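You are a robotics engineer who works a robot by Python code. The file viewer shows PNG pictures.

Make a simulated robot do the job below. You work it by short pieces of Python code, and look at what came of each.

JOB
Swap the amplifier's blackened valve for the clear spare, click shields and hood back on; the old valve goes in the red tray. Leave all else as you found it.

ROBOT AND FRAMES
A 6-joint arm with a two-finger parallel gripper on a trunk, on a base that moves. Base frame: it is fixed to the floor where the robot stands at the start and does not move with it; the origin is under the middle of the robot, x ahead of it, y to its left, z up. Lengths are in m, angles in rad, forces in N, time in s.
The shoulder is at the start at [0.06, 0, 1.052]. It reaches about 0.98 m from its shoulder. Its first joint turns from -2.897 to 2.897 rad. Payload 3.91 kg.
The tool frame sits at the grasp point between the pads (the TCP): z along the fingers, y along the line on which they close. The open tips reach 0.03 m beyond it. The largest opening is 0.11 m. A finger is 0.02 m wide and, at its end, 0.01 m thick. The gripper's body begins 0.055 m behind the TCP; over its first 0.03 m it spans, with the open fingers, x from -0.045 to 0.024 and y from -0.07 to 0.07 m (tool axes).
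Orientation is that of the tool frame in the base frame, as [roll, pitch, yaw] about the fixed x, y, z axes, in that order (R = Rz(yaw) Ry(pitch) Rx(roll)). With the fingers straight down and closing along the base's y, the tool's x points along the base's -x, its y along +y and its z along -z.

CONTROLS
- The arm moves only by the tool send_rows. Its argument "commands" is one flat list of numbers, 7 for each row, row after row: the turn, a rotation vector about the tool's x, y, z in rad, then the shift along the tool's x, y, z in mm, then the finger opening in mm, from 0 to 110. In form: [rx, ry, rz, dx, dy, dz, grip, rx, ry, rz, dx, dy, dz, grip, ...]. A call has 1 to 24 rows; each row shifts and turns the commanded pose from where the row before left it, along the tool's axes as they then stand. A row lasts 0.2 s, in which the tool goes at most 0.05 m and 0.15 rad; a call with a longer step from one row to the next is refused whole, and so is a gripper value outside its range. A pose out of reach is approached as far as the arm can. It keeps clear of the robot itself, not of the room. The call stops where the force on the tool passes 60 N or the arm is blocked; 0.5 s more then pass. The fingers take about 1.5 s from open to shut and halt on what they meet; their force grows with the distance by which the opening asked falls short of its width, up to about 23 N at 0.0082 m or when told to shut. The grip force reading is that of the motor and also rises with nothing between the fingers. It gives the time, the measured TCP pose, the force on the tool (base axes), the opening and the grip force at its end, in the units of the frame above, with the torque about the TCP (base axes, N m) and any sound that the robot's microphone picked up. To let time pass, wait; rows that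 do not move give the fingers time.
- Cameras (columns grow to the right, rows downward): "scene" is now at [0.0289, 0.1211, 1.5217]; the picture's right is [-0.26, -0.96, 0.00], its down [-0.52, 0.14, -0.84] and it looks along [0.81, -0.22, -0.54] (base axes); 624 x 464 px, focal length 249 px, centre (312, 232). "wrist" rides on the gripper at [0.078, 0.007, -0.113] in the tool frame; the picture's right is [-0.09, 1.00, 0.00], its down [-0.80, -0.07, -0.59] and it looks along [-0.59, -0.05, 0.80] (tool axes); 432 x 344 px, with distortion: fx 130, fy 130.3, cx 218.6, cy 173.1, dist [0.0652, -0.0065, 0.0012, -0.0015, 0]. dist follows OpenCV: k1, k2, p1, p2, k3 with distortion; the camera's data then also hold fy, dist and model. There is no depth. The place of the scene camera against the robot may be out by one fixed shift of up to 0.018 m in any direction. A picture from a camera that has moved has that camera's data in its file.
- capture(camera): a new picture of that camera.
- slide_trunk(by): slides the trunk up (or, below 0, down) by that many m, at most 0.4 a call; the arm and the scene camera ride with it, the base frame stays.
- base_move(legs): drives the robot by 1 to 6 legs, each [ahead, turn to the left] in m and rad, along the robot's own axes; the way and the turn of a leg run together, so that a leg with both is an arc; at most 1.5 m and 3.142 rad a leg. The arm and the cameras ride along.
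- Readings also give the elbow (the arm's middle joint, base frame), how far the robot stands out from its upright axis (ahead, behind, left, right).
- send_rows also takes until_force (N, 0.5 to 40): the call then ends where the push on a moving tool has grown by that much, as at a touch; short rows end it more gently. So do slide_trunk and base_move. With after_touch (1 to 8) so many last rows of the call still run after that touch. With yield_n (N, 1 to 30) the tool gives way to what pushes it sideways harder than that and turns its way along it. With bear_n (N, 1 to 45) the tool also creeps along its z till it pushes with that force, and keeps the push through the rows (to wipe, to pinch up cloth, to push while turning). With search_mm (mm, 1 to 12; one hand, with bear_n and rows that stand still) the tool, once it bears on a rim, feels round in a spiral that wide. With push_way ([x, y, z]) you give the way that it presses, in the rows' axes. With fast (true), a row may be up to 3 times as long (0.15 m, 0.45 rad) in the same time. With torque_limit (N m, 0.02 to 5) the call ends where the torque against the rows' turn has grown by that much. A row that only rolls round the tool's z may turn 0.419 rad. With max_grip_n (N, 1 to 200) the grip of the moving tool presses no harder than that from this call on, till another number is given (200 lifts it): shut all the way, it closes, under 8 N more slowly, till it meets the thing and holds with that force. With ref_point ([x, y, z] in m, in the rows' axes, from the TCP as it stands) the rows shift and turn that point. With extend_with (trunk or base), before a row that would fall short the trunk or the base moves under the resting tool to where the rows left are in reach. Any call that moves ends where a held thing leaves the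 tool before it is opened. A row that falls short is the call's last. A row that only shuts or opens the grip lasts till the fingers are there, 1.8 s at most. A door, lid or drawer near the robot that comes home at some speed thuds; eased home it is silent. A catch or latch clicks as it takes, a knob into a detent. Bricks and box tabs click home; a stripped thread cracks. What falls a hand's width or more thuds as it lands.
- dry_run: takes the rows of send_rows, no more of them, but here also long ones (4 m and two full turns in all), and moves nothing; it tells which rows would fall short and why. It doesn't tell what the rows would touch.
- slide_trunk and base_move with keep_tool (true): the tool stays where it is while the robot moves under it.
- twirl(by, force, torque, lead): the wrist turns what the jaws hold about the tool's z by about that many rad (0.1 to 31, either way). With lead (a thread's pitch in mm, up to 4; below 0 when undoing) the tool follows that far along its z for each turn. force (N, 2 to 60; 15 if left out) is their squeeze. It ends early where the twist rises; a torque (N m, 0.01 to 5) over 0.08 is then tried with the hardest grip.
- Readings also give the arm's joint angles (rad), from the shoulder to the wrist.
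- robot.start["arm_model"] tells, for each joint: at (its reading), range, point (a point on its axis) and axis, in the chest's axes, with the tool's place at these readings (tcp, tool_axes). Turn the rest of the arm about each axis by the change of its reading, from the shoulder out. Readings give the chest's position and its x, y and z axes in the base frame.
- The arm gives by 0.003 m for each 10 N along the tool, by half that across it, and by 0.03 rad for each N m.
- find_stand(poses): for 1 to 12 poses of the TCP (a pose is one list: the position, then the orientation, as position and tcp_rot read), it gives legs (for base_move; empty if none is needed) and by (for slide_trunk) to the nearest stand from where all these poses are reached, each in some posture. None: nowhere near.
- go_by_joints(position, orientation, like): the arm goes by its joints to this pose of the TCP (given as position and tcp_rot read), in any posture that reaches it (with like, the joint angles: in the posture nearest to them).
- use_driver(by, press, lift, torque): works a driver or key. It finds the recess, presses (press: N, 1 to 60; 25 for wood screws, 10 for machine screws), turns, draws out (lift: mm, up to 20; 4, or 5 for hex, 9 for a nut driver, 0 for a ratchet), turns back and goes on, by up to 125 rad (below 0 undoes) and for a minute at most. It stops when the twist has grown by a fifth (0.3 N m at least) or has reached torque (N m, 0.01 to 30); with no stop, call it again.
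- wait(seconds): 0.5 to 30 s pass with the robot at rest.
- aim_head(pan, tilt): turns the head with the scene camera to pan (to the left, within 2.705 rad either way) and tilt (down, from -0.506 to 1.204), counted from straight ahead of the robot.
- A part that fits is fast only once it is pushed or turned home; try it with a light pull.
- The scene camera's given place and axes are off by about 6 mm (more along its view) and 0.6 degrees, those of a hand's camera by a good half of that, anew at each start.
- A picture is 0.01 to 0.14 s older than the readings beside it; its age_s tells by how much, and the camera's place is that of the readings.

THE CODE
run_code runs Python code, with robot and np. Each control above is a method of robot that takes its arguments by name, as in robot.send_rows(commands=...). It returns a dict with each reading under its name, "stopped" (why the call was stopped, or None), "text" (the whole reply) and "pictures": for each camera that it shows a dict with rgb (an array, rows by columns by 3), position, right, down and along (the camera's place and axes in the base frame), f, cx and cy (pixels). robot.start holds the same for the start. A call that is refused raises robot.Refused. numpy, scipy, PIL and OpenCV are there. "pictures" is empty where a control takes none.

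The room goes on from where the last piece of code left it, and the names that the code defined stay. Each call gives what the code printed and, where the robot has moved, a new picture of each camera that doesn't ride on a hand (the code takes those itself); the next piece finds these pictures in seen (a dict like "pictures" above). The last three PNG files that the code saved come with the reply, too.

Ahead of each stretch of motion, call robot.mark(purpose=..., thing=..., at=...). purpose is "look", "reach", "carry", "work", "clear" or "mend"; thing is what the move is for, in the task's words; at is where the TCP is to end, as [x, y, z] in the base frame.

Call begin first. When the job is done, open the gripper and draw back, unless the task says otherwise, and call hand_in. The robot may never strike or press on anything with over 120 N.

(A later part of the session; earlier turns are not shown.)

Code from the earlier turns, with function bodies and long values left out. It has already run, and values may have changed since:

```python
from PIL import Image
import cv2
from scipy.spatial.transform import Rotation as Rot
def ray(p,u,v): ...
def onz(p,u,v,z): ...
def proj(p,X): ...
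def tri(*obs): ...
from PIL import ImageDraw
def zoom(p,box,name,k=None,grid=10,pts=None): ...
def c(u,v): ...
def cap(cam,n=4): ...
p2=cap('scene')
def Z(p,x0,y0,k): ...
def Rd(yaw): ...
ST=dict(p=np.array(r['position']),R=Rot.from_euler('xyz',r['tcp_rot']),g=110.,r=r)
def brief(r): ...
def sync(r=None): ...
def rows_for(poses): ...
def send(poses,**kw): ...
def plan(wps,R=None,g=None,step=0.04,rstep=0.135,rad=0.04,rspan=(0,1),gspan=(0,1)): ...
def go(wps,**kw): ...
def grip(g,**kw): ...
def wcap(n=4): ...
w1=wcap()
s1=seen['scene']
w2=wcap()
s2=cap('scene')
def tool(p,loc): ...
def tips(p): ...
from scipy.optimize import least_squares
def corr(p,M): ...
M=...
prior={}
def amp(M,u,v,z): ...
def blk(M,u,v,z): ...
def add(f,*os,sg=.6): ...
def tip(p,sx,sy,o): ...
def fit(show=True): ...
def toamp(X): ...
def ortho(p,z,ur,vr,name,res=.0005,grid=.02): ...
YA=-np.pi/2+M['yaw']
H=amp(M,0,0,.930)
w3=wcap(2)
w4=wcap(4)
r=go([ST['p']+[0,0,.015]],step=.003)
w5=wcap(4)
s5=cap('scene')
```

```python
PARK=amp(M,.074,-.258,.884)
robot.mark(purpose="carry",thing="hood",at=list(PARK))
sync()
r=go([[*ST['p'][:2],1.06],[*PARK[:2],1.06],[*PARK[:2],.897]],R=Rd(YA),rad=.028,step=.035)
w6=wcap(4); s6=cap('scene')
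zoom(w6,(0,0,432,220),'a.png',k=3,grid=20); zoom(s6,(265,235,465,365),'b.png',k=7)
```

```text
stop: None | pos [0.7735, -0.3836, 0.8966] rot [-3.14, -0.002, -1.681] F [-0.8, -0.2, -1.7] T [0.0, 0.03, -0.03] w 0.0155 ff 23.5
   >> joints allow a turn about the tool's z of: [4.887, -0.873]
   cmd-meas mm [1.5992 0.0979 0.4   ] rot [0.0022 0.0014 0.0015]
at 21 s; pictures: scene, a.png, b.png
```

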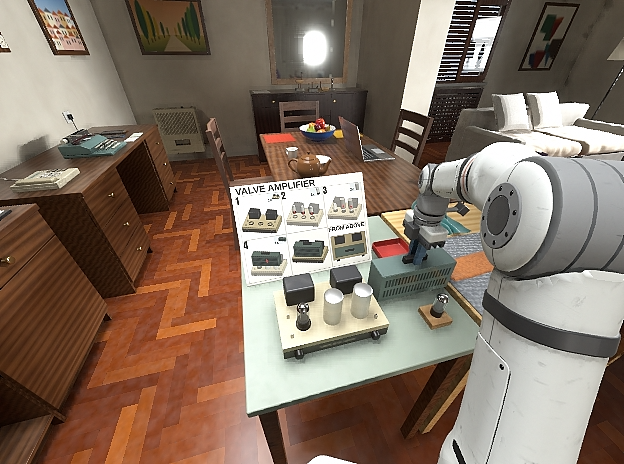

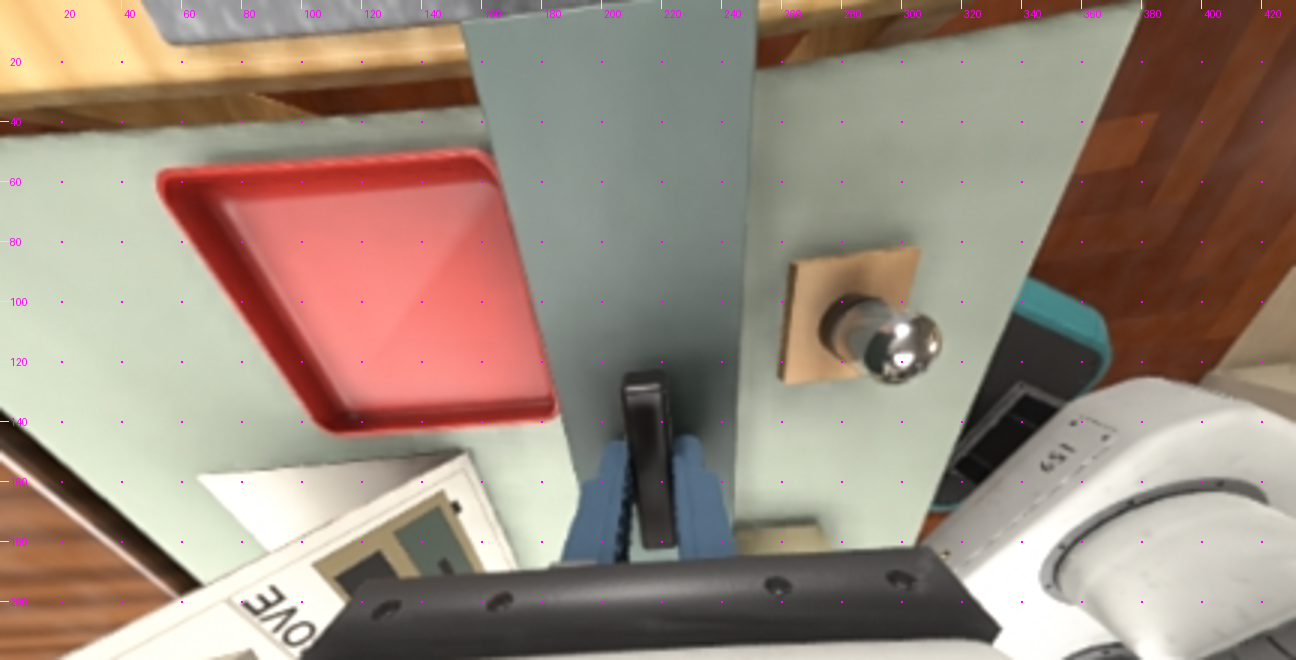

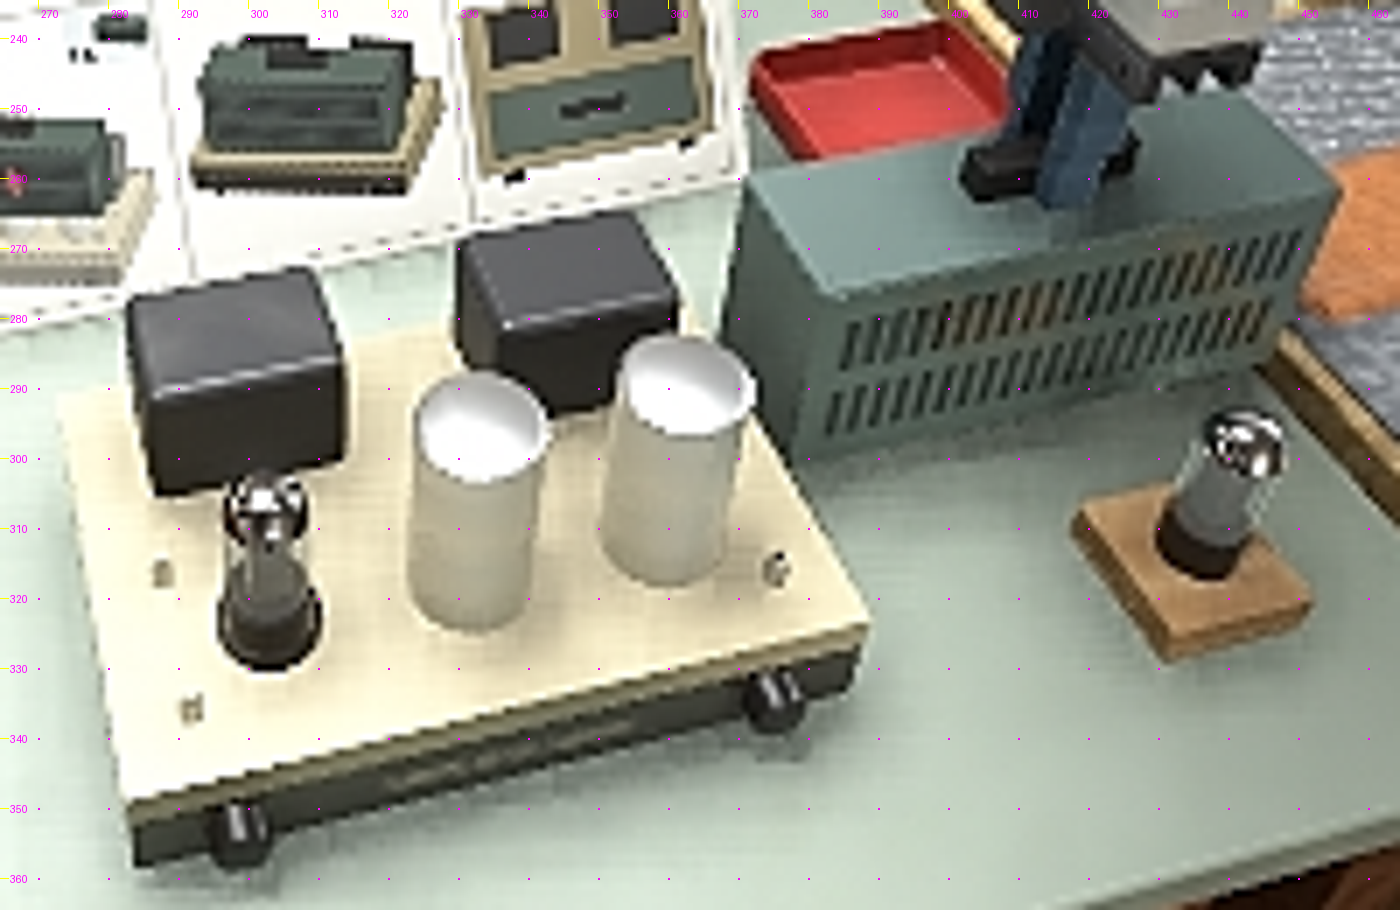

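```python
sync()
r=go([[*ST['p'][:2],.878]],step=.003,until_force=2.5)
w7=wcap(2)
```

```text
stop: stopped in row 8: the force on the tool changed by as much as was asked; the commanded pose now lies on the row's line, as far along as the tool got | pos [0.7741, -0.3836, 0.8803] rot [-3.14, -0.002, -1.681] F [0.2, 0.0, -1.4] T [0.05, 0.02, -0.04] w 0.0155 ff 23.1
   >> joints allow a turn about the tool's z of: [4.887, -0.873]
   >> stopped in row 8: the force on the tool changed by as much as was asked; the commanded pose now lies on the row's line, as far along as the tool got
   cmd-meas mm [0. 0. 0.] rot [0. 0. 0.]
at 23 s; pictures: scene
```

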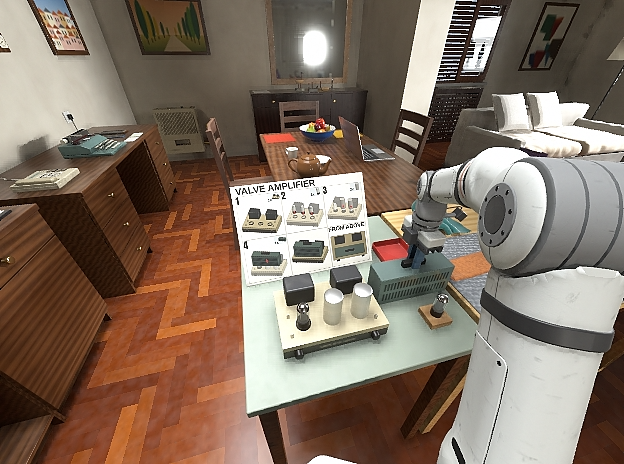

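```python
HOOD1=dict(p=np.array(r['position']),rot=np.array(r['tcp_rot']))
def side(ps,box,name,k=6):
    ims=[np.array(Image.fromarray(p['rgb']).crop(box).resize(((box[2]-box[0])*k,(box[3]-box[1])*k),Image.BICUBIC)) for p in ps]
    Image.fromarray(np.hstack(ims)).save(name)
side([w4,w6,w7],(190,110,250,195),'a.png',7)
S6=Z(s6,265,235,7)
def circ(c_,r_,n=24): return np.array([np.array(c_)+[r_*np.cos(t),r_*np.sin(t),0] for t in np.linspace(0,2*np.pi,n,endpoint=False)])
q=corr(s6,M)
for z in (.87,.875,.88,.885):
    print(z,[toamp(onz(q,*S6(u,v)[1:],z)) for u,v in [(482,427),(688,385),(414,427),(551,427)]])
print([toamp(onz(q,*S6(u,v)[1:],M['zd'])) for u,v in [(270,622),(472,632),(668,585),(162,577),(191,712),(775,573)]])
zoom(w6,(240,65,340,145),'b.png',k=12)
```

```text
0.87 [array([ 0.0057, -0.0031,  0.87  ]), array([ 0.0055, -0.077 ,  0.87  ]), array([0.0113, 0.0189, 0.87  ]), array([ 0.    , -0.0254,  0.87  ])]
0.875 [array([ 0.0018, -0.0015,  0.875 ]), array([ 0.0016, -0.0746,  0.875 ]), array([0.0073, 0.0202, 0.875 ]), array([-0.0038, -0.0236,  0.875 ])]
0.88 [array([-0.0021,  0.    ,  0.88  ]), array([-0.0023, -0.0723,  0.88  ]), array([0.0034, 0.0215, 0.88  ]), array([-0.0076, -0.0218,  0.88  ])]
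0.885 [array([-0.006 ,  0.0016,  0.885 ]), array([-0.0061, -0.0699,  0.885 ]), array([-0.0006,  0.0229,  0.885 ]), array([-0.0115, -0.02  ,  0.885 ])]
[array([-0.0002,  0.0722,  0.7968]), array([-0.0213,  0.0055,  0.7968]), array([-0.0206, -0.0674,  0.7968]), array([0.0269, 0.1053, 0.7968]), array([-0.0267,  0.1049,  0.7968]), array([-0.0254, -0.1063,  0.7968])]
at 23 s; pictures: a.png, b.png
```

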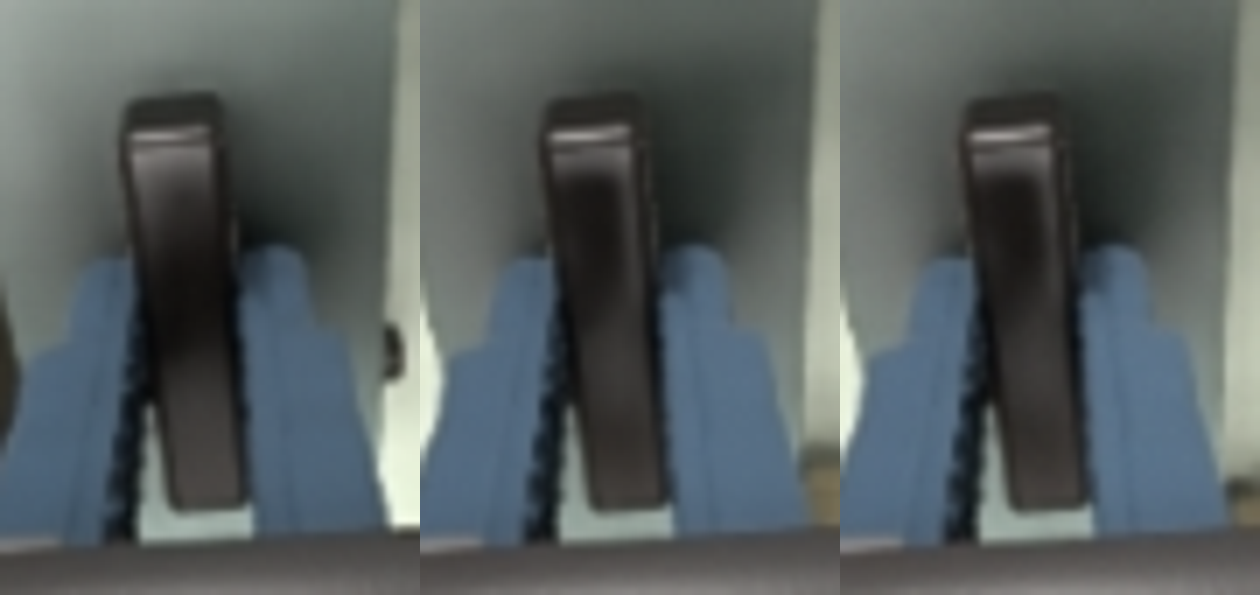

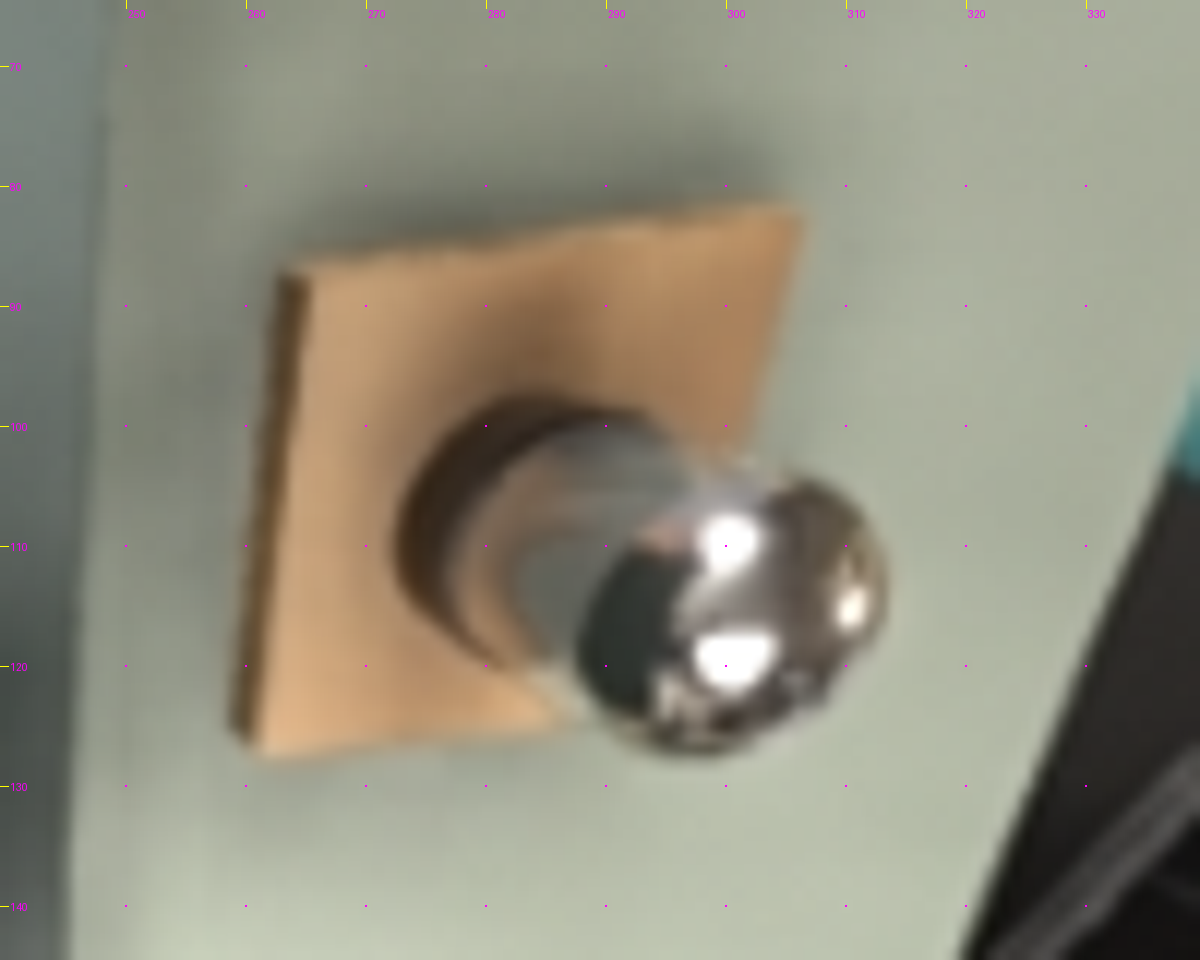

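```python
robot.mark(purpose="clear",thing="hood",at=[*HOOD1['p'][:2],.94])
sync(); r=grip(40)
w8=wcap(4); s8=cap('scene')
T=amp(M,0,0,.935)
robot.mark(purpose="reach",thing="shield",at=list(T))
sync(); r=go([[*ST['p'][:2],.95],T],R=Rd(YA),g=64,gspan=(.25,.8),rad=.035)
w9=wcap(4); s9=cap('scene')
zoom(w9,(130,10,300,195),'a.png',k=6); side([w7,w8],(130,0,300,195),'b.png',4)
```

```text
stop: None | pos [0.7743, -0.3828, 0.8801] rot [-3.14, -0.002, -1.681] F [-0.6, -0.4, -0.7] T [0.01, 0.02, -0.02] w 0.0396 ff 0.2
   >> mean force: [-0.05, -0.35, -0.38]
   >> joints allow a turn about the tool's z of: [4.887, -0.873]
   cmd-meas mm [-0.2 -0.8  0.2] rot [0. 0. 0.]
stop: None | pos [0.7298, -0.119, 0.9356] rot [3.138, -0.006, -1.681] F [-0.1, 0.0, 0.3] T [0.0, -0.01, 0.02] w 0.0637 ff 0.1
   >> joints allow a turn about the tool's z of: [4.363, -1.396]
   cmd-meas mm [-0.2681  0.0042 -0.6   ] rot [ 0.0056 -0.0042  0.0015]
at 26 s; pictures: scene, a.png, b.png
```

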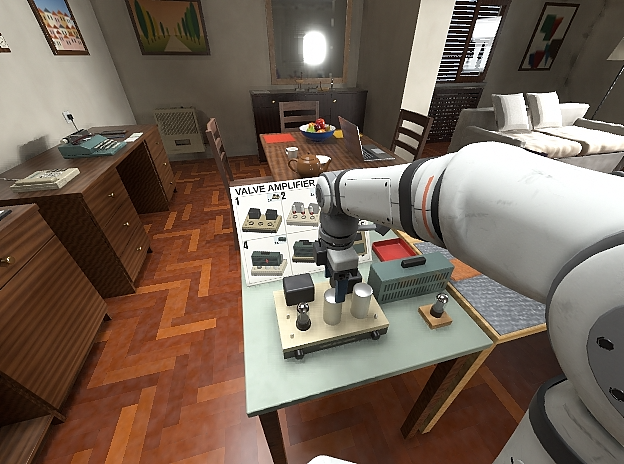

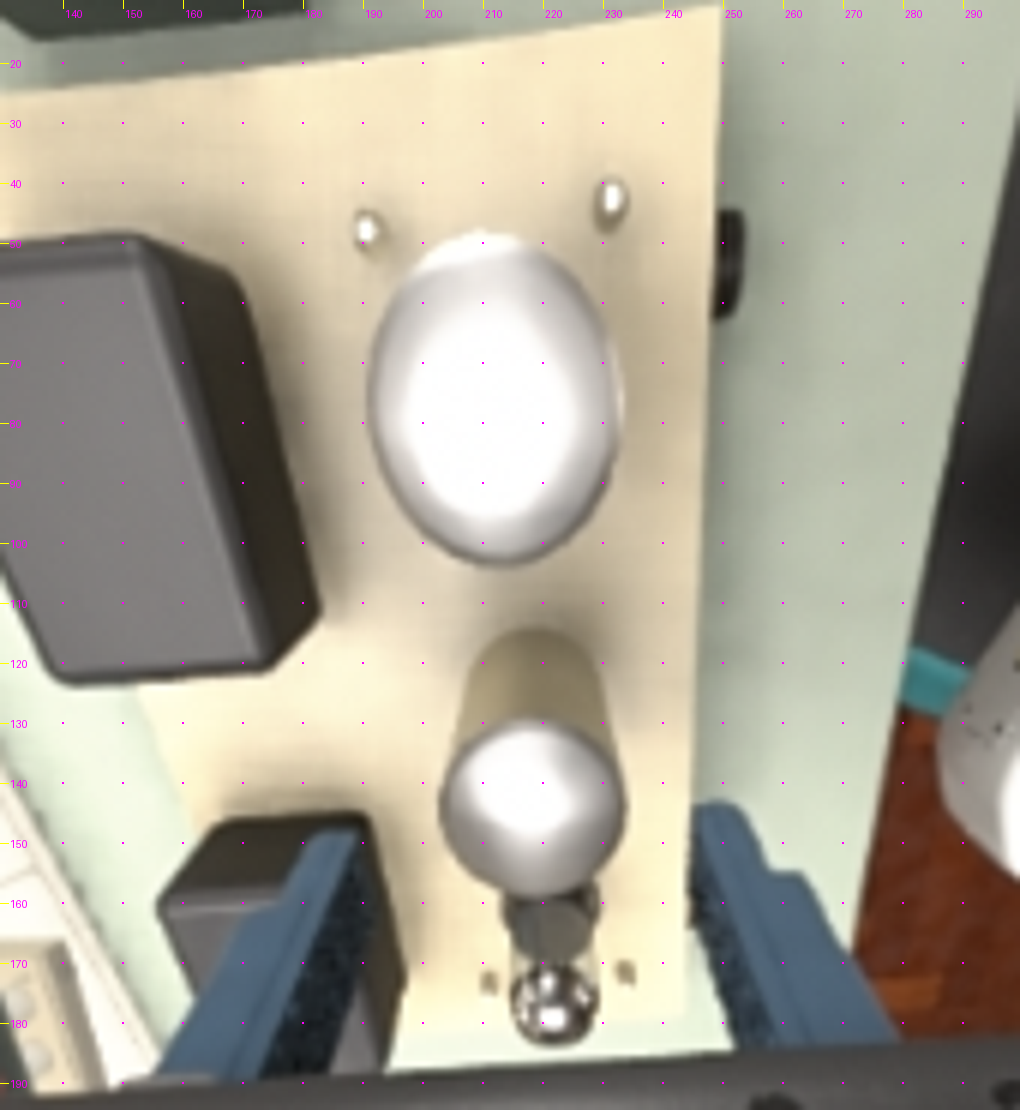

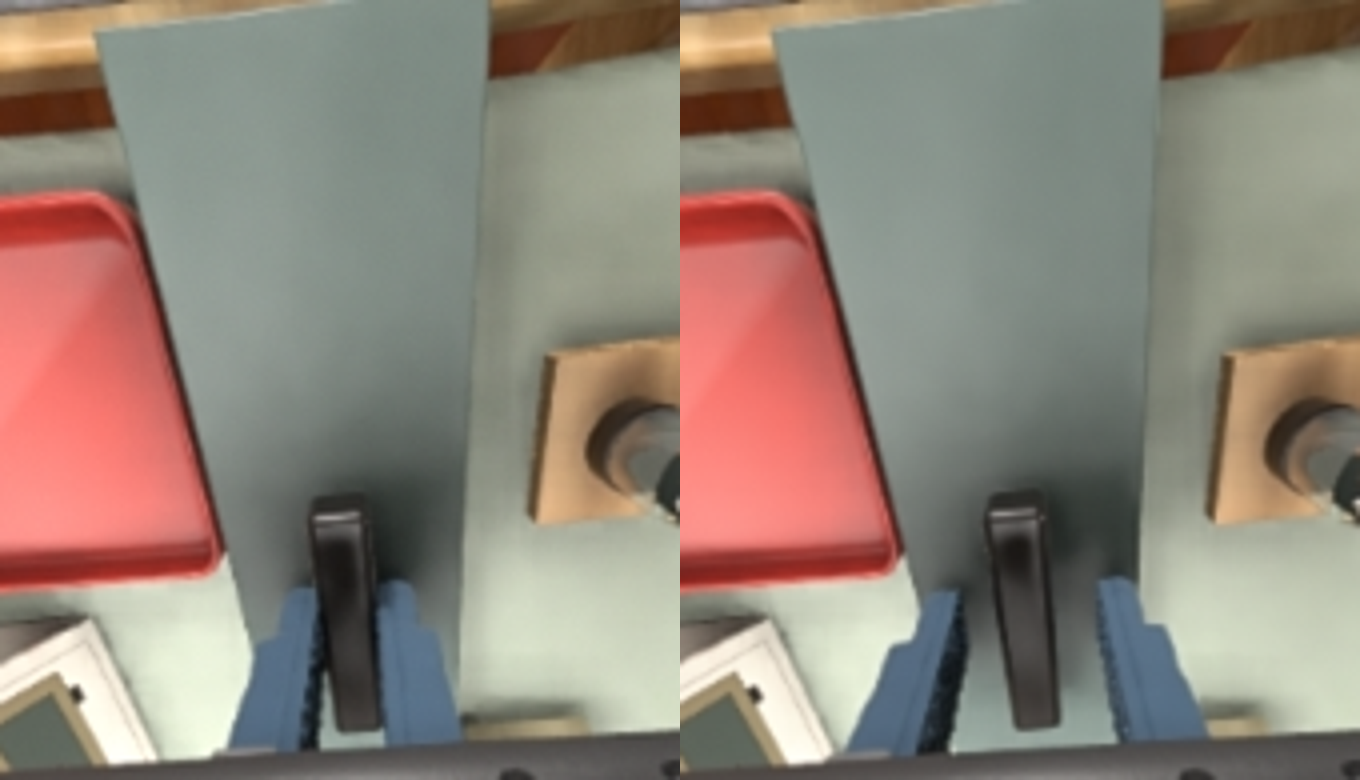

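```python
W9=Z(w9,130,10,6);W6=Z(w6,240,65,12)
add(lambda M:blk(M,-1,-1,M['bz']),W6(809,201));add(lambda M:blk(M,1,-1,M['bz']),W6(312,268));add(lambda M:blk(M,1,1,M['bz']),W6(252,762))
add(lambda M:blk(M,1,-1,M['ztab']),W6(277,264));add(lambda M:blk(M,1,1,M['ztab']),W6(228,732))
add(lambda M:amp(M,M['cf'],-M['cb'],M['zd']),W9(722,5),sg=1);add(lambda M:amp(M,M['cf'],M['cb'],M['zd']),W9(686,1016),sg=1)
prior['ztab']=(.748,.002);prior['zd']=(.798,.002)
fit()
def fitcirc(obs,z):
    P=np.array([toamp(onz(corr(p,M),u,v,z)) for p,u,v in obs])[:,:2]
    o=least_squares(lambda x:np.linalg.norm(P-x[:2],axis=1)-x[2],[*P.mean(0),.02]); return o.x,np.abs(o.fun).max()
mid=[W9(*a) for a in [(439,808),(627,805),(533,719),(536,897),(466,745),(600,741),(467,870),(603,866)]]
rgt=[W9(*a) for a in [(366,400),(625,410),(485,229),(502,569),(402,283),(585,286),(404,515),(592,518)]]
smid=[S6(*a) for a in [(414,427),(551,427),(480,371),(484,483)]]
srgt=[S6(*a) for a in [(620,380),(757,390),(680,335),(695,435)]]
for z in (.874,.878,.882):
    print(z,fitcirc(mid,z),fitcirc(rgt,z),fitcirc(smid,z)[0],fitcirc(srgt,z)[0])
print([toamp(onz(corr(w9,M),*W9(u,v)[1:],M['zd'])) for u,v in [(322,612),(245,290)]], [toamp(onz(corr(w9,M),*W9(u,v)[1:],M['zd']+.005)) for u,v in [(369,231),(611,203),(490,982),(626,972)]])
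```

```text
x0=0.7295(0.6), y0=-0.1189(0.8), yaw=-0.1089(4.1), a=0.0339(0.4), b=0.1124(0.7), zt=0.8957(1.3), zd=0.7971(1.4), bl=0.0335(0.9), zb=0.9163(1.9), cb=0.1305(1.0), cf=-0.0499(1.0), cr=0.1208(1.6), bx=0.6631(0.9), by=-0.3938(0.8), byaw=-0.1071(8.2), bh=0.0306(0.2), bz=0.7639(1.3), ztab=0.7487(1.4), tipx=0.0102(0.4), st0=0.0065(2.9), sr0=-0.0088(6.3), wt0=0.0006(0.8), wr0=-0.0062(4.1), st1=-0.0075(3.6), sr1=0.0008(5.0), wt1=-0.0000(0.9), wr1=-0.0017(3.2), st2=-0.0120(3.2), sr2=0.0013(3.4), wt2=0.0015(1.1), wr2=-0.0004(4.1)
[ 0.2  0.4 -0.4  0.   0.1  0.5 -0.3 -0.4  0.4 -0.2 -0.2  0.1 -0.2 -0.
 -0.   0.5 -0.6  0.6 -0.3 -0.4 -0.9  0.9  0.4 -0.6  0.2  0.6 -0.1 -0.5
  0.6 -0.5  0.2  0.  -0.1  0.1  0.2 -0.2  0.4 -0.   0.3  0.1  0.8 -0.3
 -0.   1.3  0.4  0.5 -0.3 -0.6 -0.5  0.7 -0.3  0.1  0.2  0.5 -0.2 -0.5
 -0.7  0.2  2.1 -0.8  0.6 -1.1  0.4 -0.8 -0.5  0.8 -2.8  1.1 -0.2 -0.
  0.5 -0.   0.3 -0.5  0.   0.5 -0.2 -0.6  0.4 -0.6 -0.1  0.1  0.5  0.2
 -0.5  0.6  0.1 -0.8  0.1 -0.1  0.2 -0.8  0.5 -0.3 -0.2 -0.1  0.5 -0.9
  0.2 -1.  -0.6  0.1 -0.  -0.3 -1.   0.1  0.5 -0.1  0.2  0.4 -0.5]
0.874 (array([0.0008, 0.0019, 0.0225]), np.float64(0.0004975034686951832)) (array([ 0.0005, -0.0726,  0.0229]), np.float64(0.0004297535263618653)) [ 0.0035 -0.0022  0.023 ] [ 0.0031 -0.0754  0.0224]
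0.878 (array([0.0006, 0.0001, 0.022 ]), np.float64(0.00048607064826689667)) (array([ 0.0004, -0.0727,  0.0224]), np.float64(0.00041987762508178747)) [ 0.0004 -0.001   0.0228] [-0.     -0.0735  0.0222]
0.882 (array([ 0.0004, -0.0017,  0.0215]), np.float64(0.0004746378095260642)) (array([ 0.0002, -0.0728,  0.0218]), np.float64(0.0004100017237974596)) [-0.0028  0.0003  0.0226] [-0.0031 -0.0717  0.022 ]
[array([ 0.06  , -0.0312,  0.7971]), array([ 0.0596, -0.099 ,  0.7971])] [array([ 0.0277, -0.1057,  0.8021]), array([-0.0261, -0.1053,  0.8021]), array([0.0272, 0.1029, 0.8021]), array([-0.0259,  0.1028,  0.8021])]
at 26 s; pictures: none, as the robot has not moved
```

```python
SM=amp(M,.0003,-.0005,.879)
robot.mark(purpose="reach",thing="middle shield",at=list(SM))
sync(); r=go([SM],R=Rd(YA),step=.02)
sync(); r=grip(0)
SM0=dict(p=np.array(r['position']),rot=np.array(r['tcp_rot'])); print(toamp(SM0['p']))
w10=wcap(4)
robot.mark(purpose="work",thing="middle shield",at=list(SM+[0,0,.015]))
sync(); r=go([ST['p']+[0,0,.015]],step=.003)
w11=wcap(4); s11=cap('scene')
side([w10,w11],(170,100,270,195),'a.png',7); zoom(s11,(270,240,400,365),'b.png',k=8)
```

```text
stop: None | pos [0.7302, -0.1192, 0.8793] rot [3.14, 0.004, -1.683] F [-0.2, -0.4, 0.6] T [0.03, -0.01, 0.01] w 0.0637 ff 0.1
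   >> joints allow a turn about the tool's z of: [4.538, -1.396]
   cmd-meas mm [-0.4375 -0.2283 -0.3   ] rot [-0.0042 -0.0011  0.0035]
stop: None | pos [0.7298, -0.1194, 0.8788] rot [3.139, 0.006, -1.683] F [-0.4, 0.4, 0.0] T [0.01, 0.05, 0.03] w 0.0434 ff 23.1
   >> mean force: [-1.02, 0.21, 0.29]
   >> joints allow a turn about the tool's z of: [4.538, -1.396]
   >> heard: pop
   cmd-meas mm [0.4 0.2 0.5] rot [-0.0021 -0.0008 -0.    ]
[ 0.0003 -0.0005  0.8788]
stop: None | pos [0.7305, -0.1206, 0.8938] rot [3.14, 0.004, -1.683] F [0.1, 0.4, 0.1] T [0.0, 0.0, 0.0] w 0.0434 ff 23.1
   >> joints allow a turn about the tool's z of: [4.538, -1.396]
   cmd-meas mm [-0.7  1.2  0. ] rot [0.0021 0.0008 0.    ]
at 31 s; pictures: scene, a.png, b.png
```

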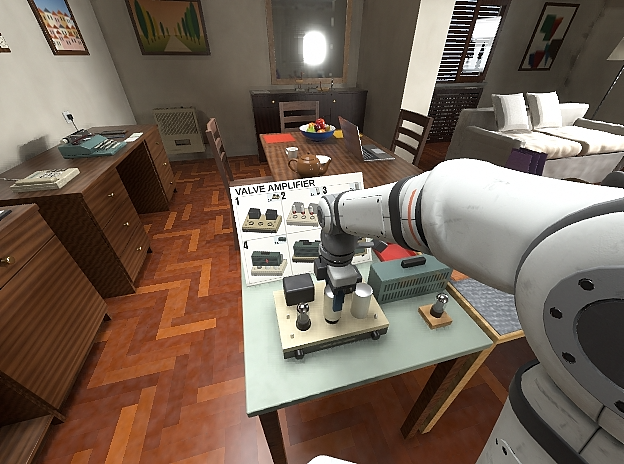

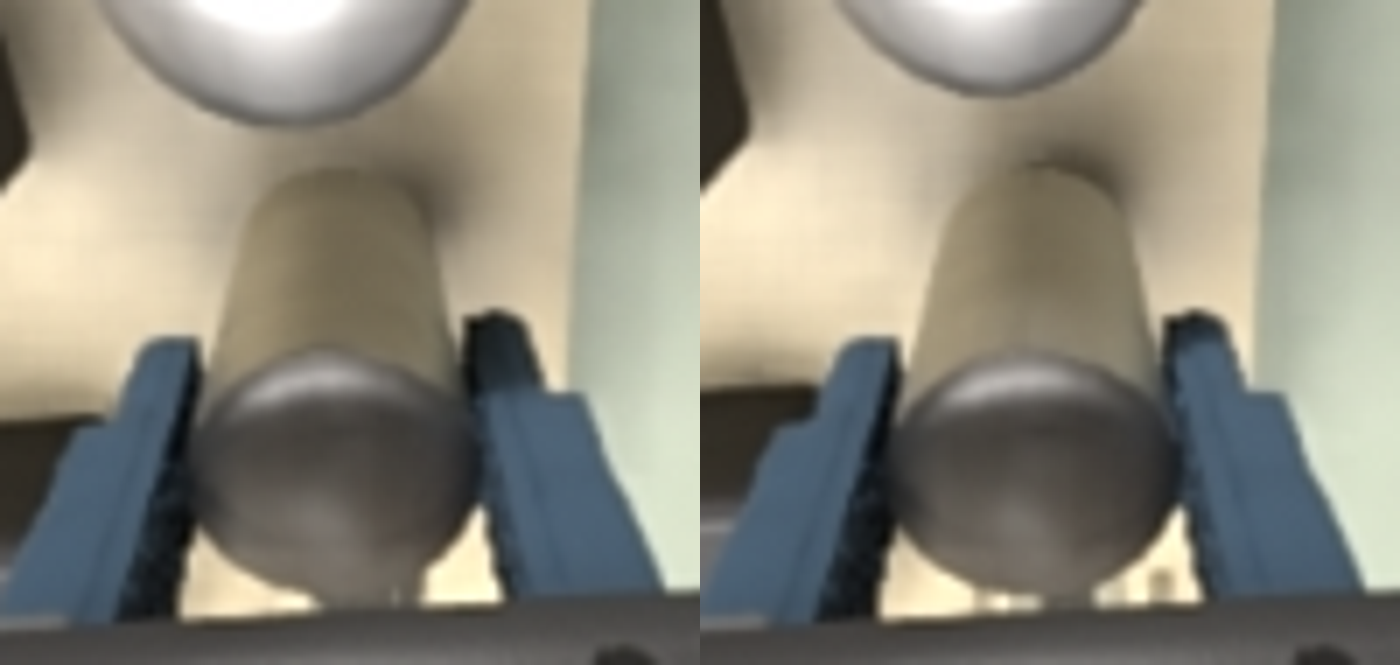

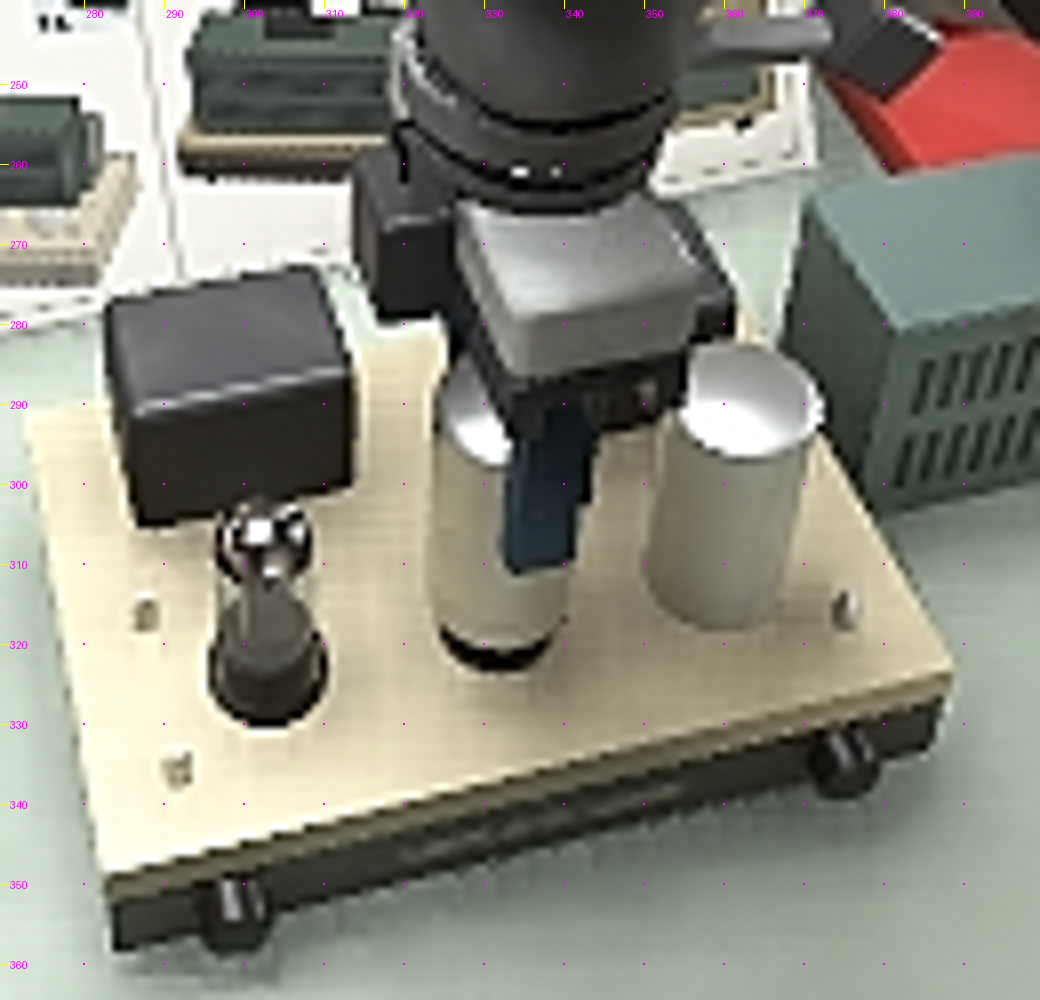

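```python
sync(); r=go([[*SM0['p'][:2],.945]],step=.02)
w12=wcap(4); s12=cap('scene')
zoom(w12,(170,80,270,195),'a.png',k=8); zoom(s12,(280,260,380,345),'b.png',k=12)
```

```text
stop: None | pos [0.7295, -0.1173, 0.9458] rot [3.14, 0.004, -1.683] F [0.5, -0.2, -0.4] T [0.03, -0.02, 0.01] w 0.0434 ff 22.7
   >> joints allow a turn about the tool's z of: [4.538, -1.396]
   cmd-meas mm [ 0.3 -2.1 -0.8] rot [0. 0. 0.]
at 32 s; pictures: scene, a.png, b.png
```

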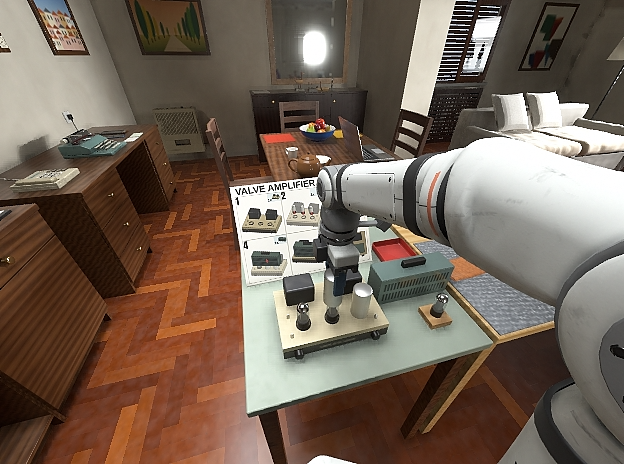

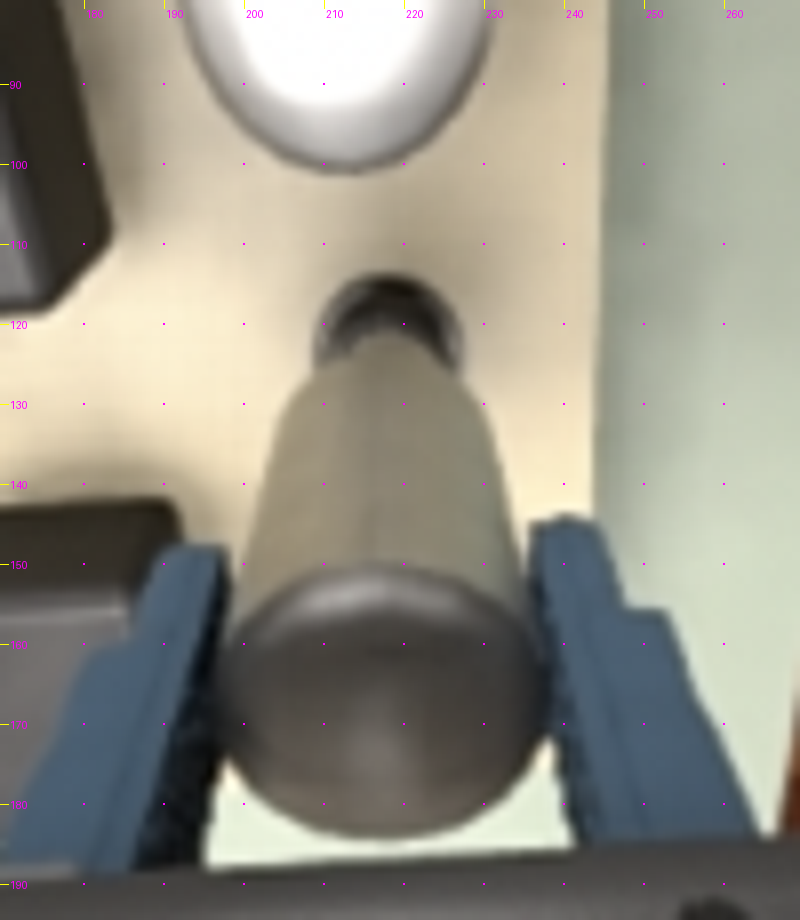

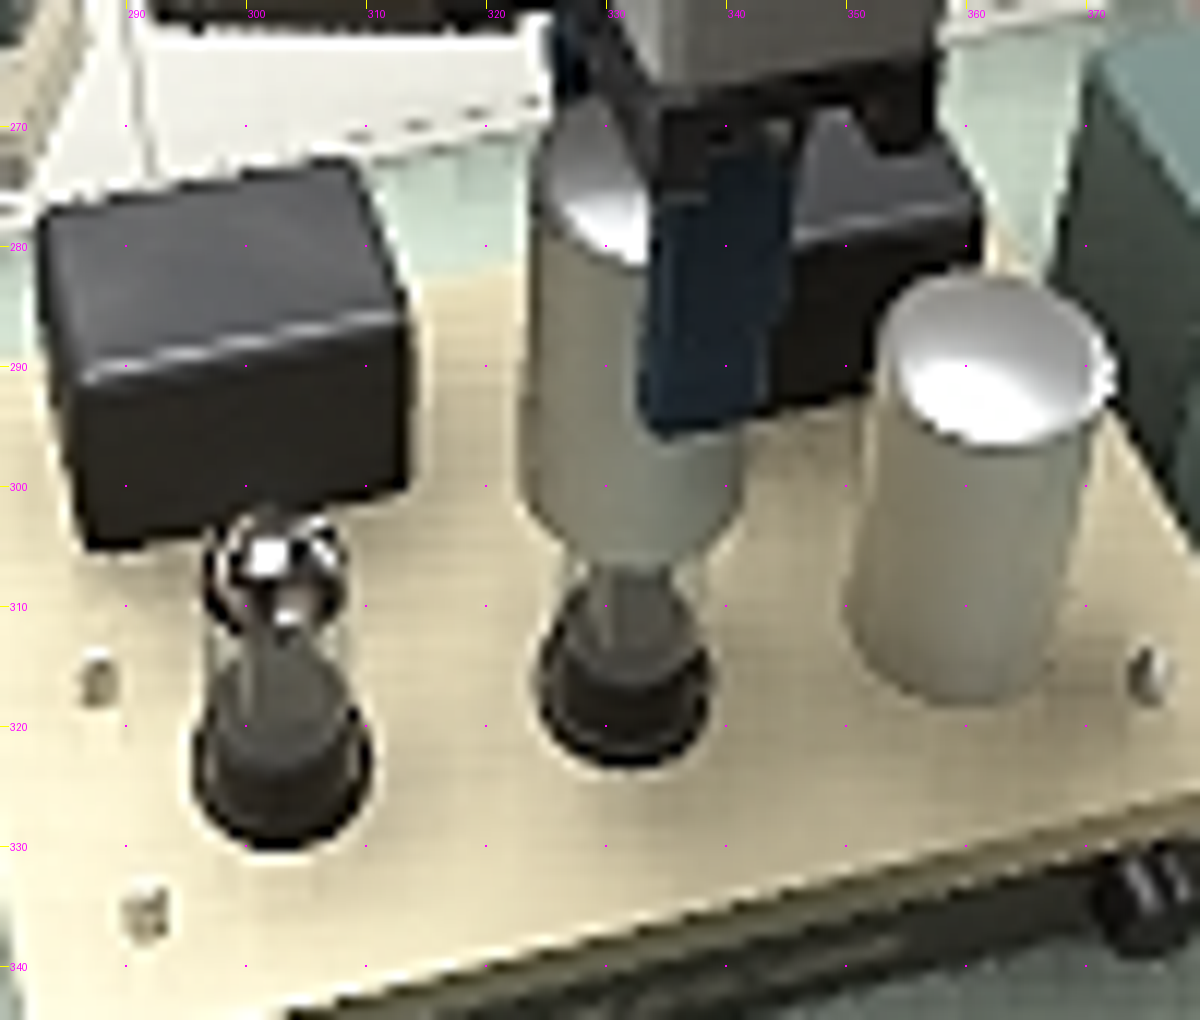

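```python
r=go([[*SM0['p'][:2],.985]],step=.02)
w13=wcap(4); s13=cap('scene')
zoom(s13,(280,260,380,345),'b.png',k=12)
for p in (w1,w2,w3,w4,w5,w6,w7,w8,w9,w10,w11,w12,w13):
    R=Rot.from_euler('xyz',p['rot']); print(R.inv().apply(p['position']-p['tcp'])*1000,R.inv().apply(p['along']))
print(robot.dry_run(commands=[0,0,0,0,0,0,0])['text'])
print(r['text'])
```

```text
stop: None | pos [0.7292, -0.1193, 0.9842] rot [3.139, 0.004, -1.683] F [0.2, -0.5, 0.1] T [0.01, 0.02, 0.01] w 0.0434 ff 23.1
   >> joints allow a turn about the tool's z of: [4.538, -1.396]
   cmd-meas mm [ 0.6 -0.1  0.8] rot [-0.0001 -0.001  -0.    ]
[  77.0989    9.1507 -113.5604] [-0.5893 -0.0515  0.8063]
[  76.691     6.8253 -114.4428] [-0.5906 -0.0513  0.8052]
[  76.7686    7.2684 -113.8424] [-0.5917 -0.0513  0.8046]
[  76.7581    8.4295 -113.7576] [-0.5917 -0.0541  0.8043]
[  78.9326    6.6965 -113.3796] [-0.5921 -0.0524  0.8042]
[  77.6293    6.4442 -115.3554] [-0.592  -0.0488  0.8045]
[  78.5418    7.4524 -113.5552] [-0.5928 -0.0491  0.8038]
[  77.9237    7.3194 -113.6562] [-0.5919 -0.0491  0.8045]
[  77.9579    6.8468 -113.2104] [-0.591  -0.0541  0.8048]
[  79.3978    7.1702 -112.8602] [-0.5913 -0.0494  0.8049]
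[  77.9844    7.7465 -114.1007] [-0.5909 -0.0517  0.8052]
[  79.6321    7.1574 -113.3082] [-0.5931 -0.05    0.8036]
[  77.7127    8.0903 -113.0912] [-0.5921 -0.0496  0.8044]
every row is in reach
clock: 33.2
position: [0.7292, -0.1193, 0.9842]
tcp_rot: [3.139, 0.004, -1.683]
wrist_force: [0.2, -0.5, 0.1]
wrist_torque: [0.01, 0.02, 0.01]
gripper_width: 0.0434
finger_force: 23.1
joint angles: [-0.506, -0.026, 0.0, 1.873, 0.005, 1.299, -1.513]
elbow: [0.3647, -0.1015, 1.2537]
joints allow a turn about the tool's z of: [4.538, -1.396]
trunk travel left (down, up): [-0.279, 0.331]
robot x, y, heading: [0.2858, -0.0669, -0.554]
stands out: [0.465, 0.26, 0.263, 0.263]
chest position: [0.2858, -0.0669, 0.8529]
chest axes: [[0.8485, -0.5292, -0.0001], [0.5292, 0.8485, -0.0001], [0.0001, 0.0, 1.0]]
head pan, tilt: [0.201, 0.618]
at 33 s; pictures: scene, b.png
```

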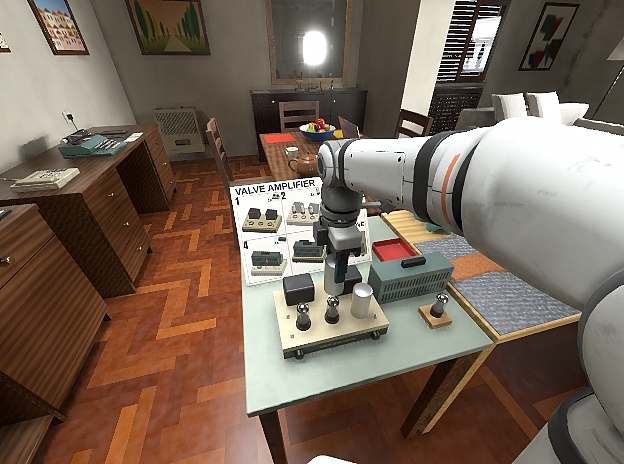

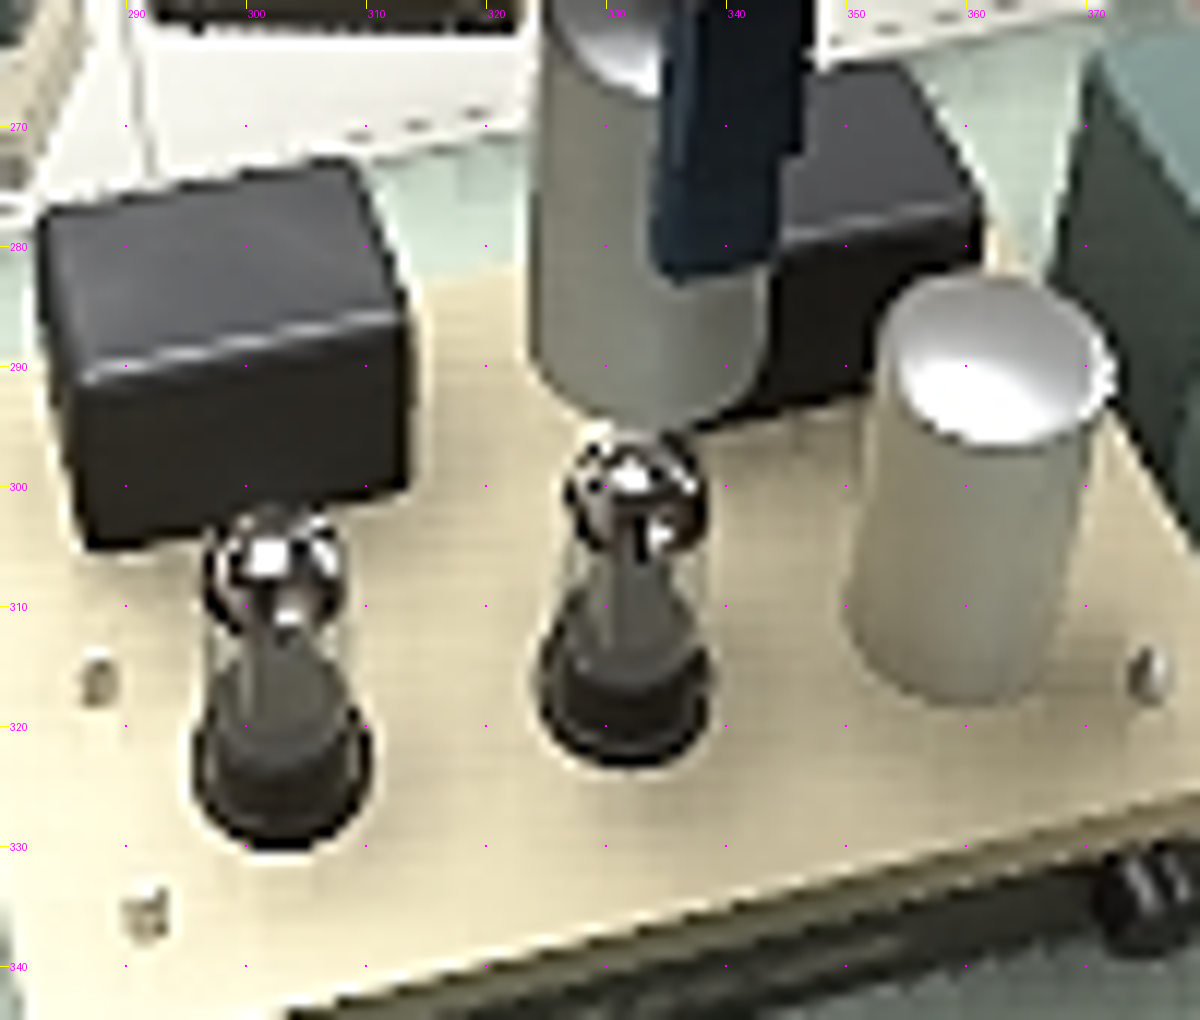

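```python
WS=(w1,w2,w3,w4,w5,w6,w7,w8,w9,w10,w11,w12,w13)
def Rcam(p): return Rot.from_matrix(np.stack([p['right'],p['down'],p['along']],1))
RTC=Rot.concatenate([Rot.from_euler('xyz',p['rot']).inv()*Rcam(p) for p in WS]).mean()
TTC=np.mean([(Rcam(p)*RTC.inv()).inv().apply(p['position']-p['tcp']) for p in WS],0)
def tcpof(p):
    R=Rcam(p)*RTC.inv(); return p['position']-R.apply(TTC),R
print(TTC)
for p in WS:
    t,R=tcpof(p); print(t,p['tcp'],(R*Rd(YA).inv()).as_rotvec(),(Rot.from_euler('xyz',p['rot'])*Rd(YA).inv()).as_rotvec())
for p in (p2,s1,s2,s5,s6,s8,s9,s11,s12,s13): print(p['position'],p['along'])
```

```text
[ 0.0779  0.0074 -0.1137]
[ 0.6488 -0.3192  0.9884] [ 0.6499 -0.3206  0.9888] [-0.0055  0.0049 -0.5031] [-0.0025  0.0048 -0.5035]
[ 0.7433 -0.1178  0.9635] [ 0.7425 -0.1188  0.9628] [-0.0028  0.0017 -0.0002] [-0.0019  0.0008  0.0015]
[ 0.7296 -0.1179  0.9307] [ 0.7293 -0.119   0.9306] [-0.0018  0.0011 -0.0015] [-0.0019  0.0008 -0.0005]
[ 0.7283 -0.1173  0.9303] [ 0.7287 -0.1185  0.9302] [ 0.0062 -0.002  -0.0011] [ 0.006  -0.0001  0.0015]
[ 0.7302 -0.119   0.9465] [ 0.7294 -0.118   0.9468] [ 0.0064 -0.0023 -0.0015] [ 0.0059 -0.0012 -0.0005]
[ 0.7742 -0.3833  0.8983] [ 0.7735 -0.3836  0.8966] [-0.0015  0.0006 -0.0006] [-0.0022 -0.0014 -0.0015]
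[ 0.7738 -0.384   0.8803] [ 0.7741 -0.3836  0.8803] [-0.0004  0.0007 -0.0014] [-0.0022 -0.0014 -0.0015]
[ 0.7742 -0.3827  0.8801] [ 0.7743 -0.3828  0.8801] [-0.0016  0.0003 -0.0006] [-0.0022 -0.0014 -0.0015]
[ 0.7308 -0.1192  0.9351] [ 0.7298 -0.119   0.9356] [-0.0066  0.0008 -0.0021] [-0.0056  0.0042 -0.0015]
[ 0.7297 -0.1209  0.8779] [ 0.7298 -0.1194  0.8788] [ 0.006   0.0031 -0.0025] [ 0.0062  0.0019 -0.0035]
[ 0.7303 -0.1207  0.8941] [ 0.7305 -0.1206  0.8938] [ 0.0032  0.0006 -0.0038] [ 0.0042  0.0011 -0.0035]
[ 0.7295 -0.1188  0.9455] [ 0.7295 -0.1173  0.9458] [ 0.0059  0.0005 -0.0012] [ 0.0042  0.0011 -0.0035]
[ 0.7284 -0.1189  0.9836] [ 0.7292 -0.1193  0.9842] [ 0.0047  0.0024 -0.0016] [ 0.0043  0.0021 -0.0035]
[0.4005 0.0627 1.3178] [ 0.7635 -0.2848 -0.5796]
[0.4007 0.0627 1.3178] [ 0.7634 -0.2848 -0.5797]
[0.4006 0.0627 1.3178] [ 0.7634 -0.2849 -0.5797]
[0.4007 0.0627 1.3178] [ 0.7634 -0.285  -0.5797]
[0.4008 0.0626 1.3178] [ 0.7633 -0.285  -0.5798]
[0.4008 0.0626 1.3178] [ 0.7632 -0.2851 -0.5798]
[0.4006 0.0626 1.3178] [ 0.7633 -0.2852 -0.5797]
[0.4006 0.0627 1.3178] [ 0.7633 -0.2853 -0.5797]
[0.4007 0.0627 1.3178] [ 0.7632 -0.2853 -0.5797]
[0.4007 0.0627 1.3178] [ 0.7632 -0.2853 -0.5797]
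at 33 s; pictures: none, as the robot has not moved
```

```python
def meas():
    r=ST['r']; p=robot.capture(camera='wrist')['pictures']['wrist']; t,R=tcpof(p)
    return (t+np.array(r['position']))/2, Rot.concatenate([R,Rot.from_euler('xyz',r['tcp_rot'])]).mean()
def blend(k=.5):
    t,R=meas(); ST['p']=ST['p']+k*(t-ST['p']); ST['R']=Rot.from_rotvec(k*(R*ST['R'].inv()).as_rotvec())*ST['R']
def where():
    t,R=meas(); print('   amp',toamp(t),'tilt',(R*Rd(YA).inv()).as_rotvec())
def wcap(n=4):
    p=cap('wrist',n); t,R=meas(); p['tcp']=t; p['rot']=R.as_euler('xyz'); p['w']=ST['r']['gripper_width']
    p['position']=t+R.apply(TTC); p['right'],p['down'],p['along']=(R*RTC).as_matrix().T
    return p
XY=[0.7297,-0.1199]
robot.mark(purpose="carry",thing="middle shield",at=[*XY,.878])
blend(.6)
r=go([[*XY,.97],[*XY,.896]],R=Rot.from_rotvec([.005,.002,-.003])*Rd(YA),step=.02); where()
robot.mark(purpose="work",thing="middle shield",at=[*XY,.878])
blend(.4)
r=go([[*XY,.873]],step=.003,until_force=12); where()
w14=wcap(); s14=cap('scene')
side([w10,w14],(170,100,270,195),'a.png',7); side([s6,s14],(310,280,380,335),'b.png',10)
```

```text
stop: None | pos [0.7286, -0.1192, 0.8964] rot [3.14, 0.004, -1.683] F [0.6, 0.2, -0.2] T [-0.02, 0.02, 0.0] w 0.0434 ff 23.1
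   >> joints allow a turn about the tool's z of: [4.538, -1.396]
   cmd-meas mm [ 1.1 -0.7 -0.4] rot [0.0009 0.0009 0.0005]
   amp [-0.0007 -0.0003  0.8961] tilt [ 0.0045  0.0014 -0.003 ]
stop: stopped in row 9: the force on the tool changed by as much as was asked; the commanded pose now lies on the row's line, as far along as the tool got | pos [0.7306, -0.1201, 0.8836] rot [3.139, 0.004, -1.683] F [0.8, -0.5, -0.1] T [0.02, 0.0, 0.01] w 0.0434 ff 22.3
   >> joints allow a turn about the tool's z of: [4.538, -1.396]
   >> stopped in row 9: the force on the tool changed by as much as was asked; the commanded pose now lies on the row's line, as far along as the tool got
   cmd-meas mm [0. 0. 0.] rot [0. 0. 0.]
   amp [ 0.001  -0.0013  0.8832] tilt [ 0.0046  0.0015 -0.0028]
at 37 s; pictures: scene, a.png, b.png
```

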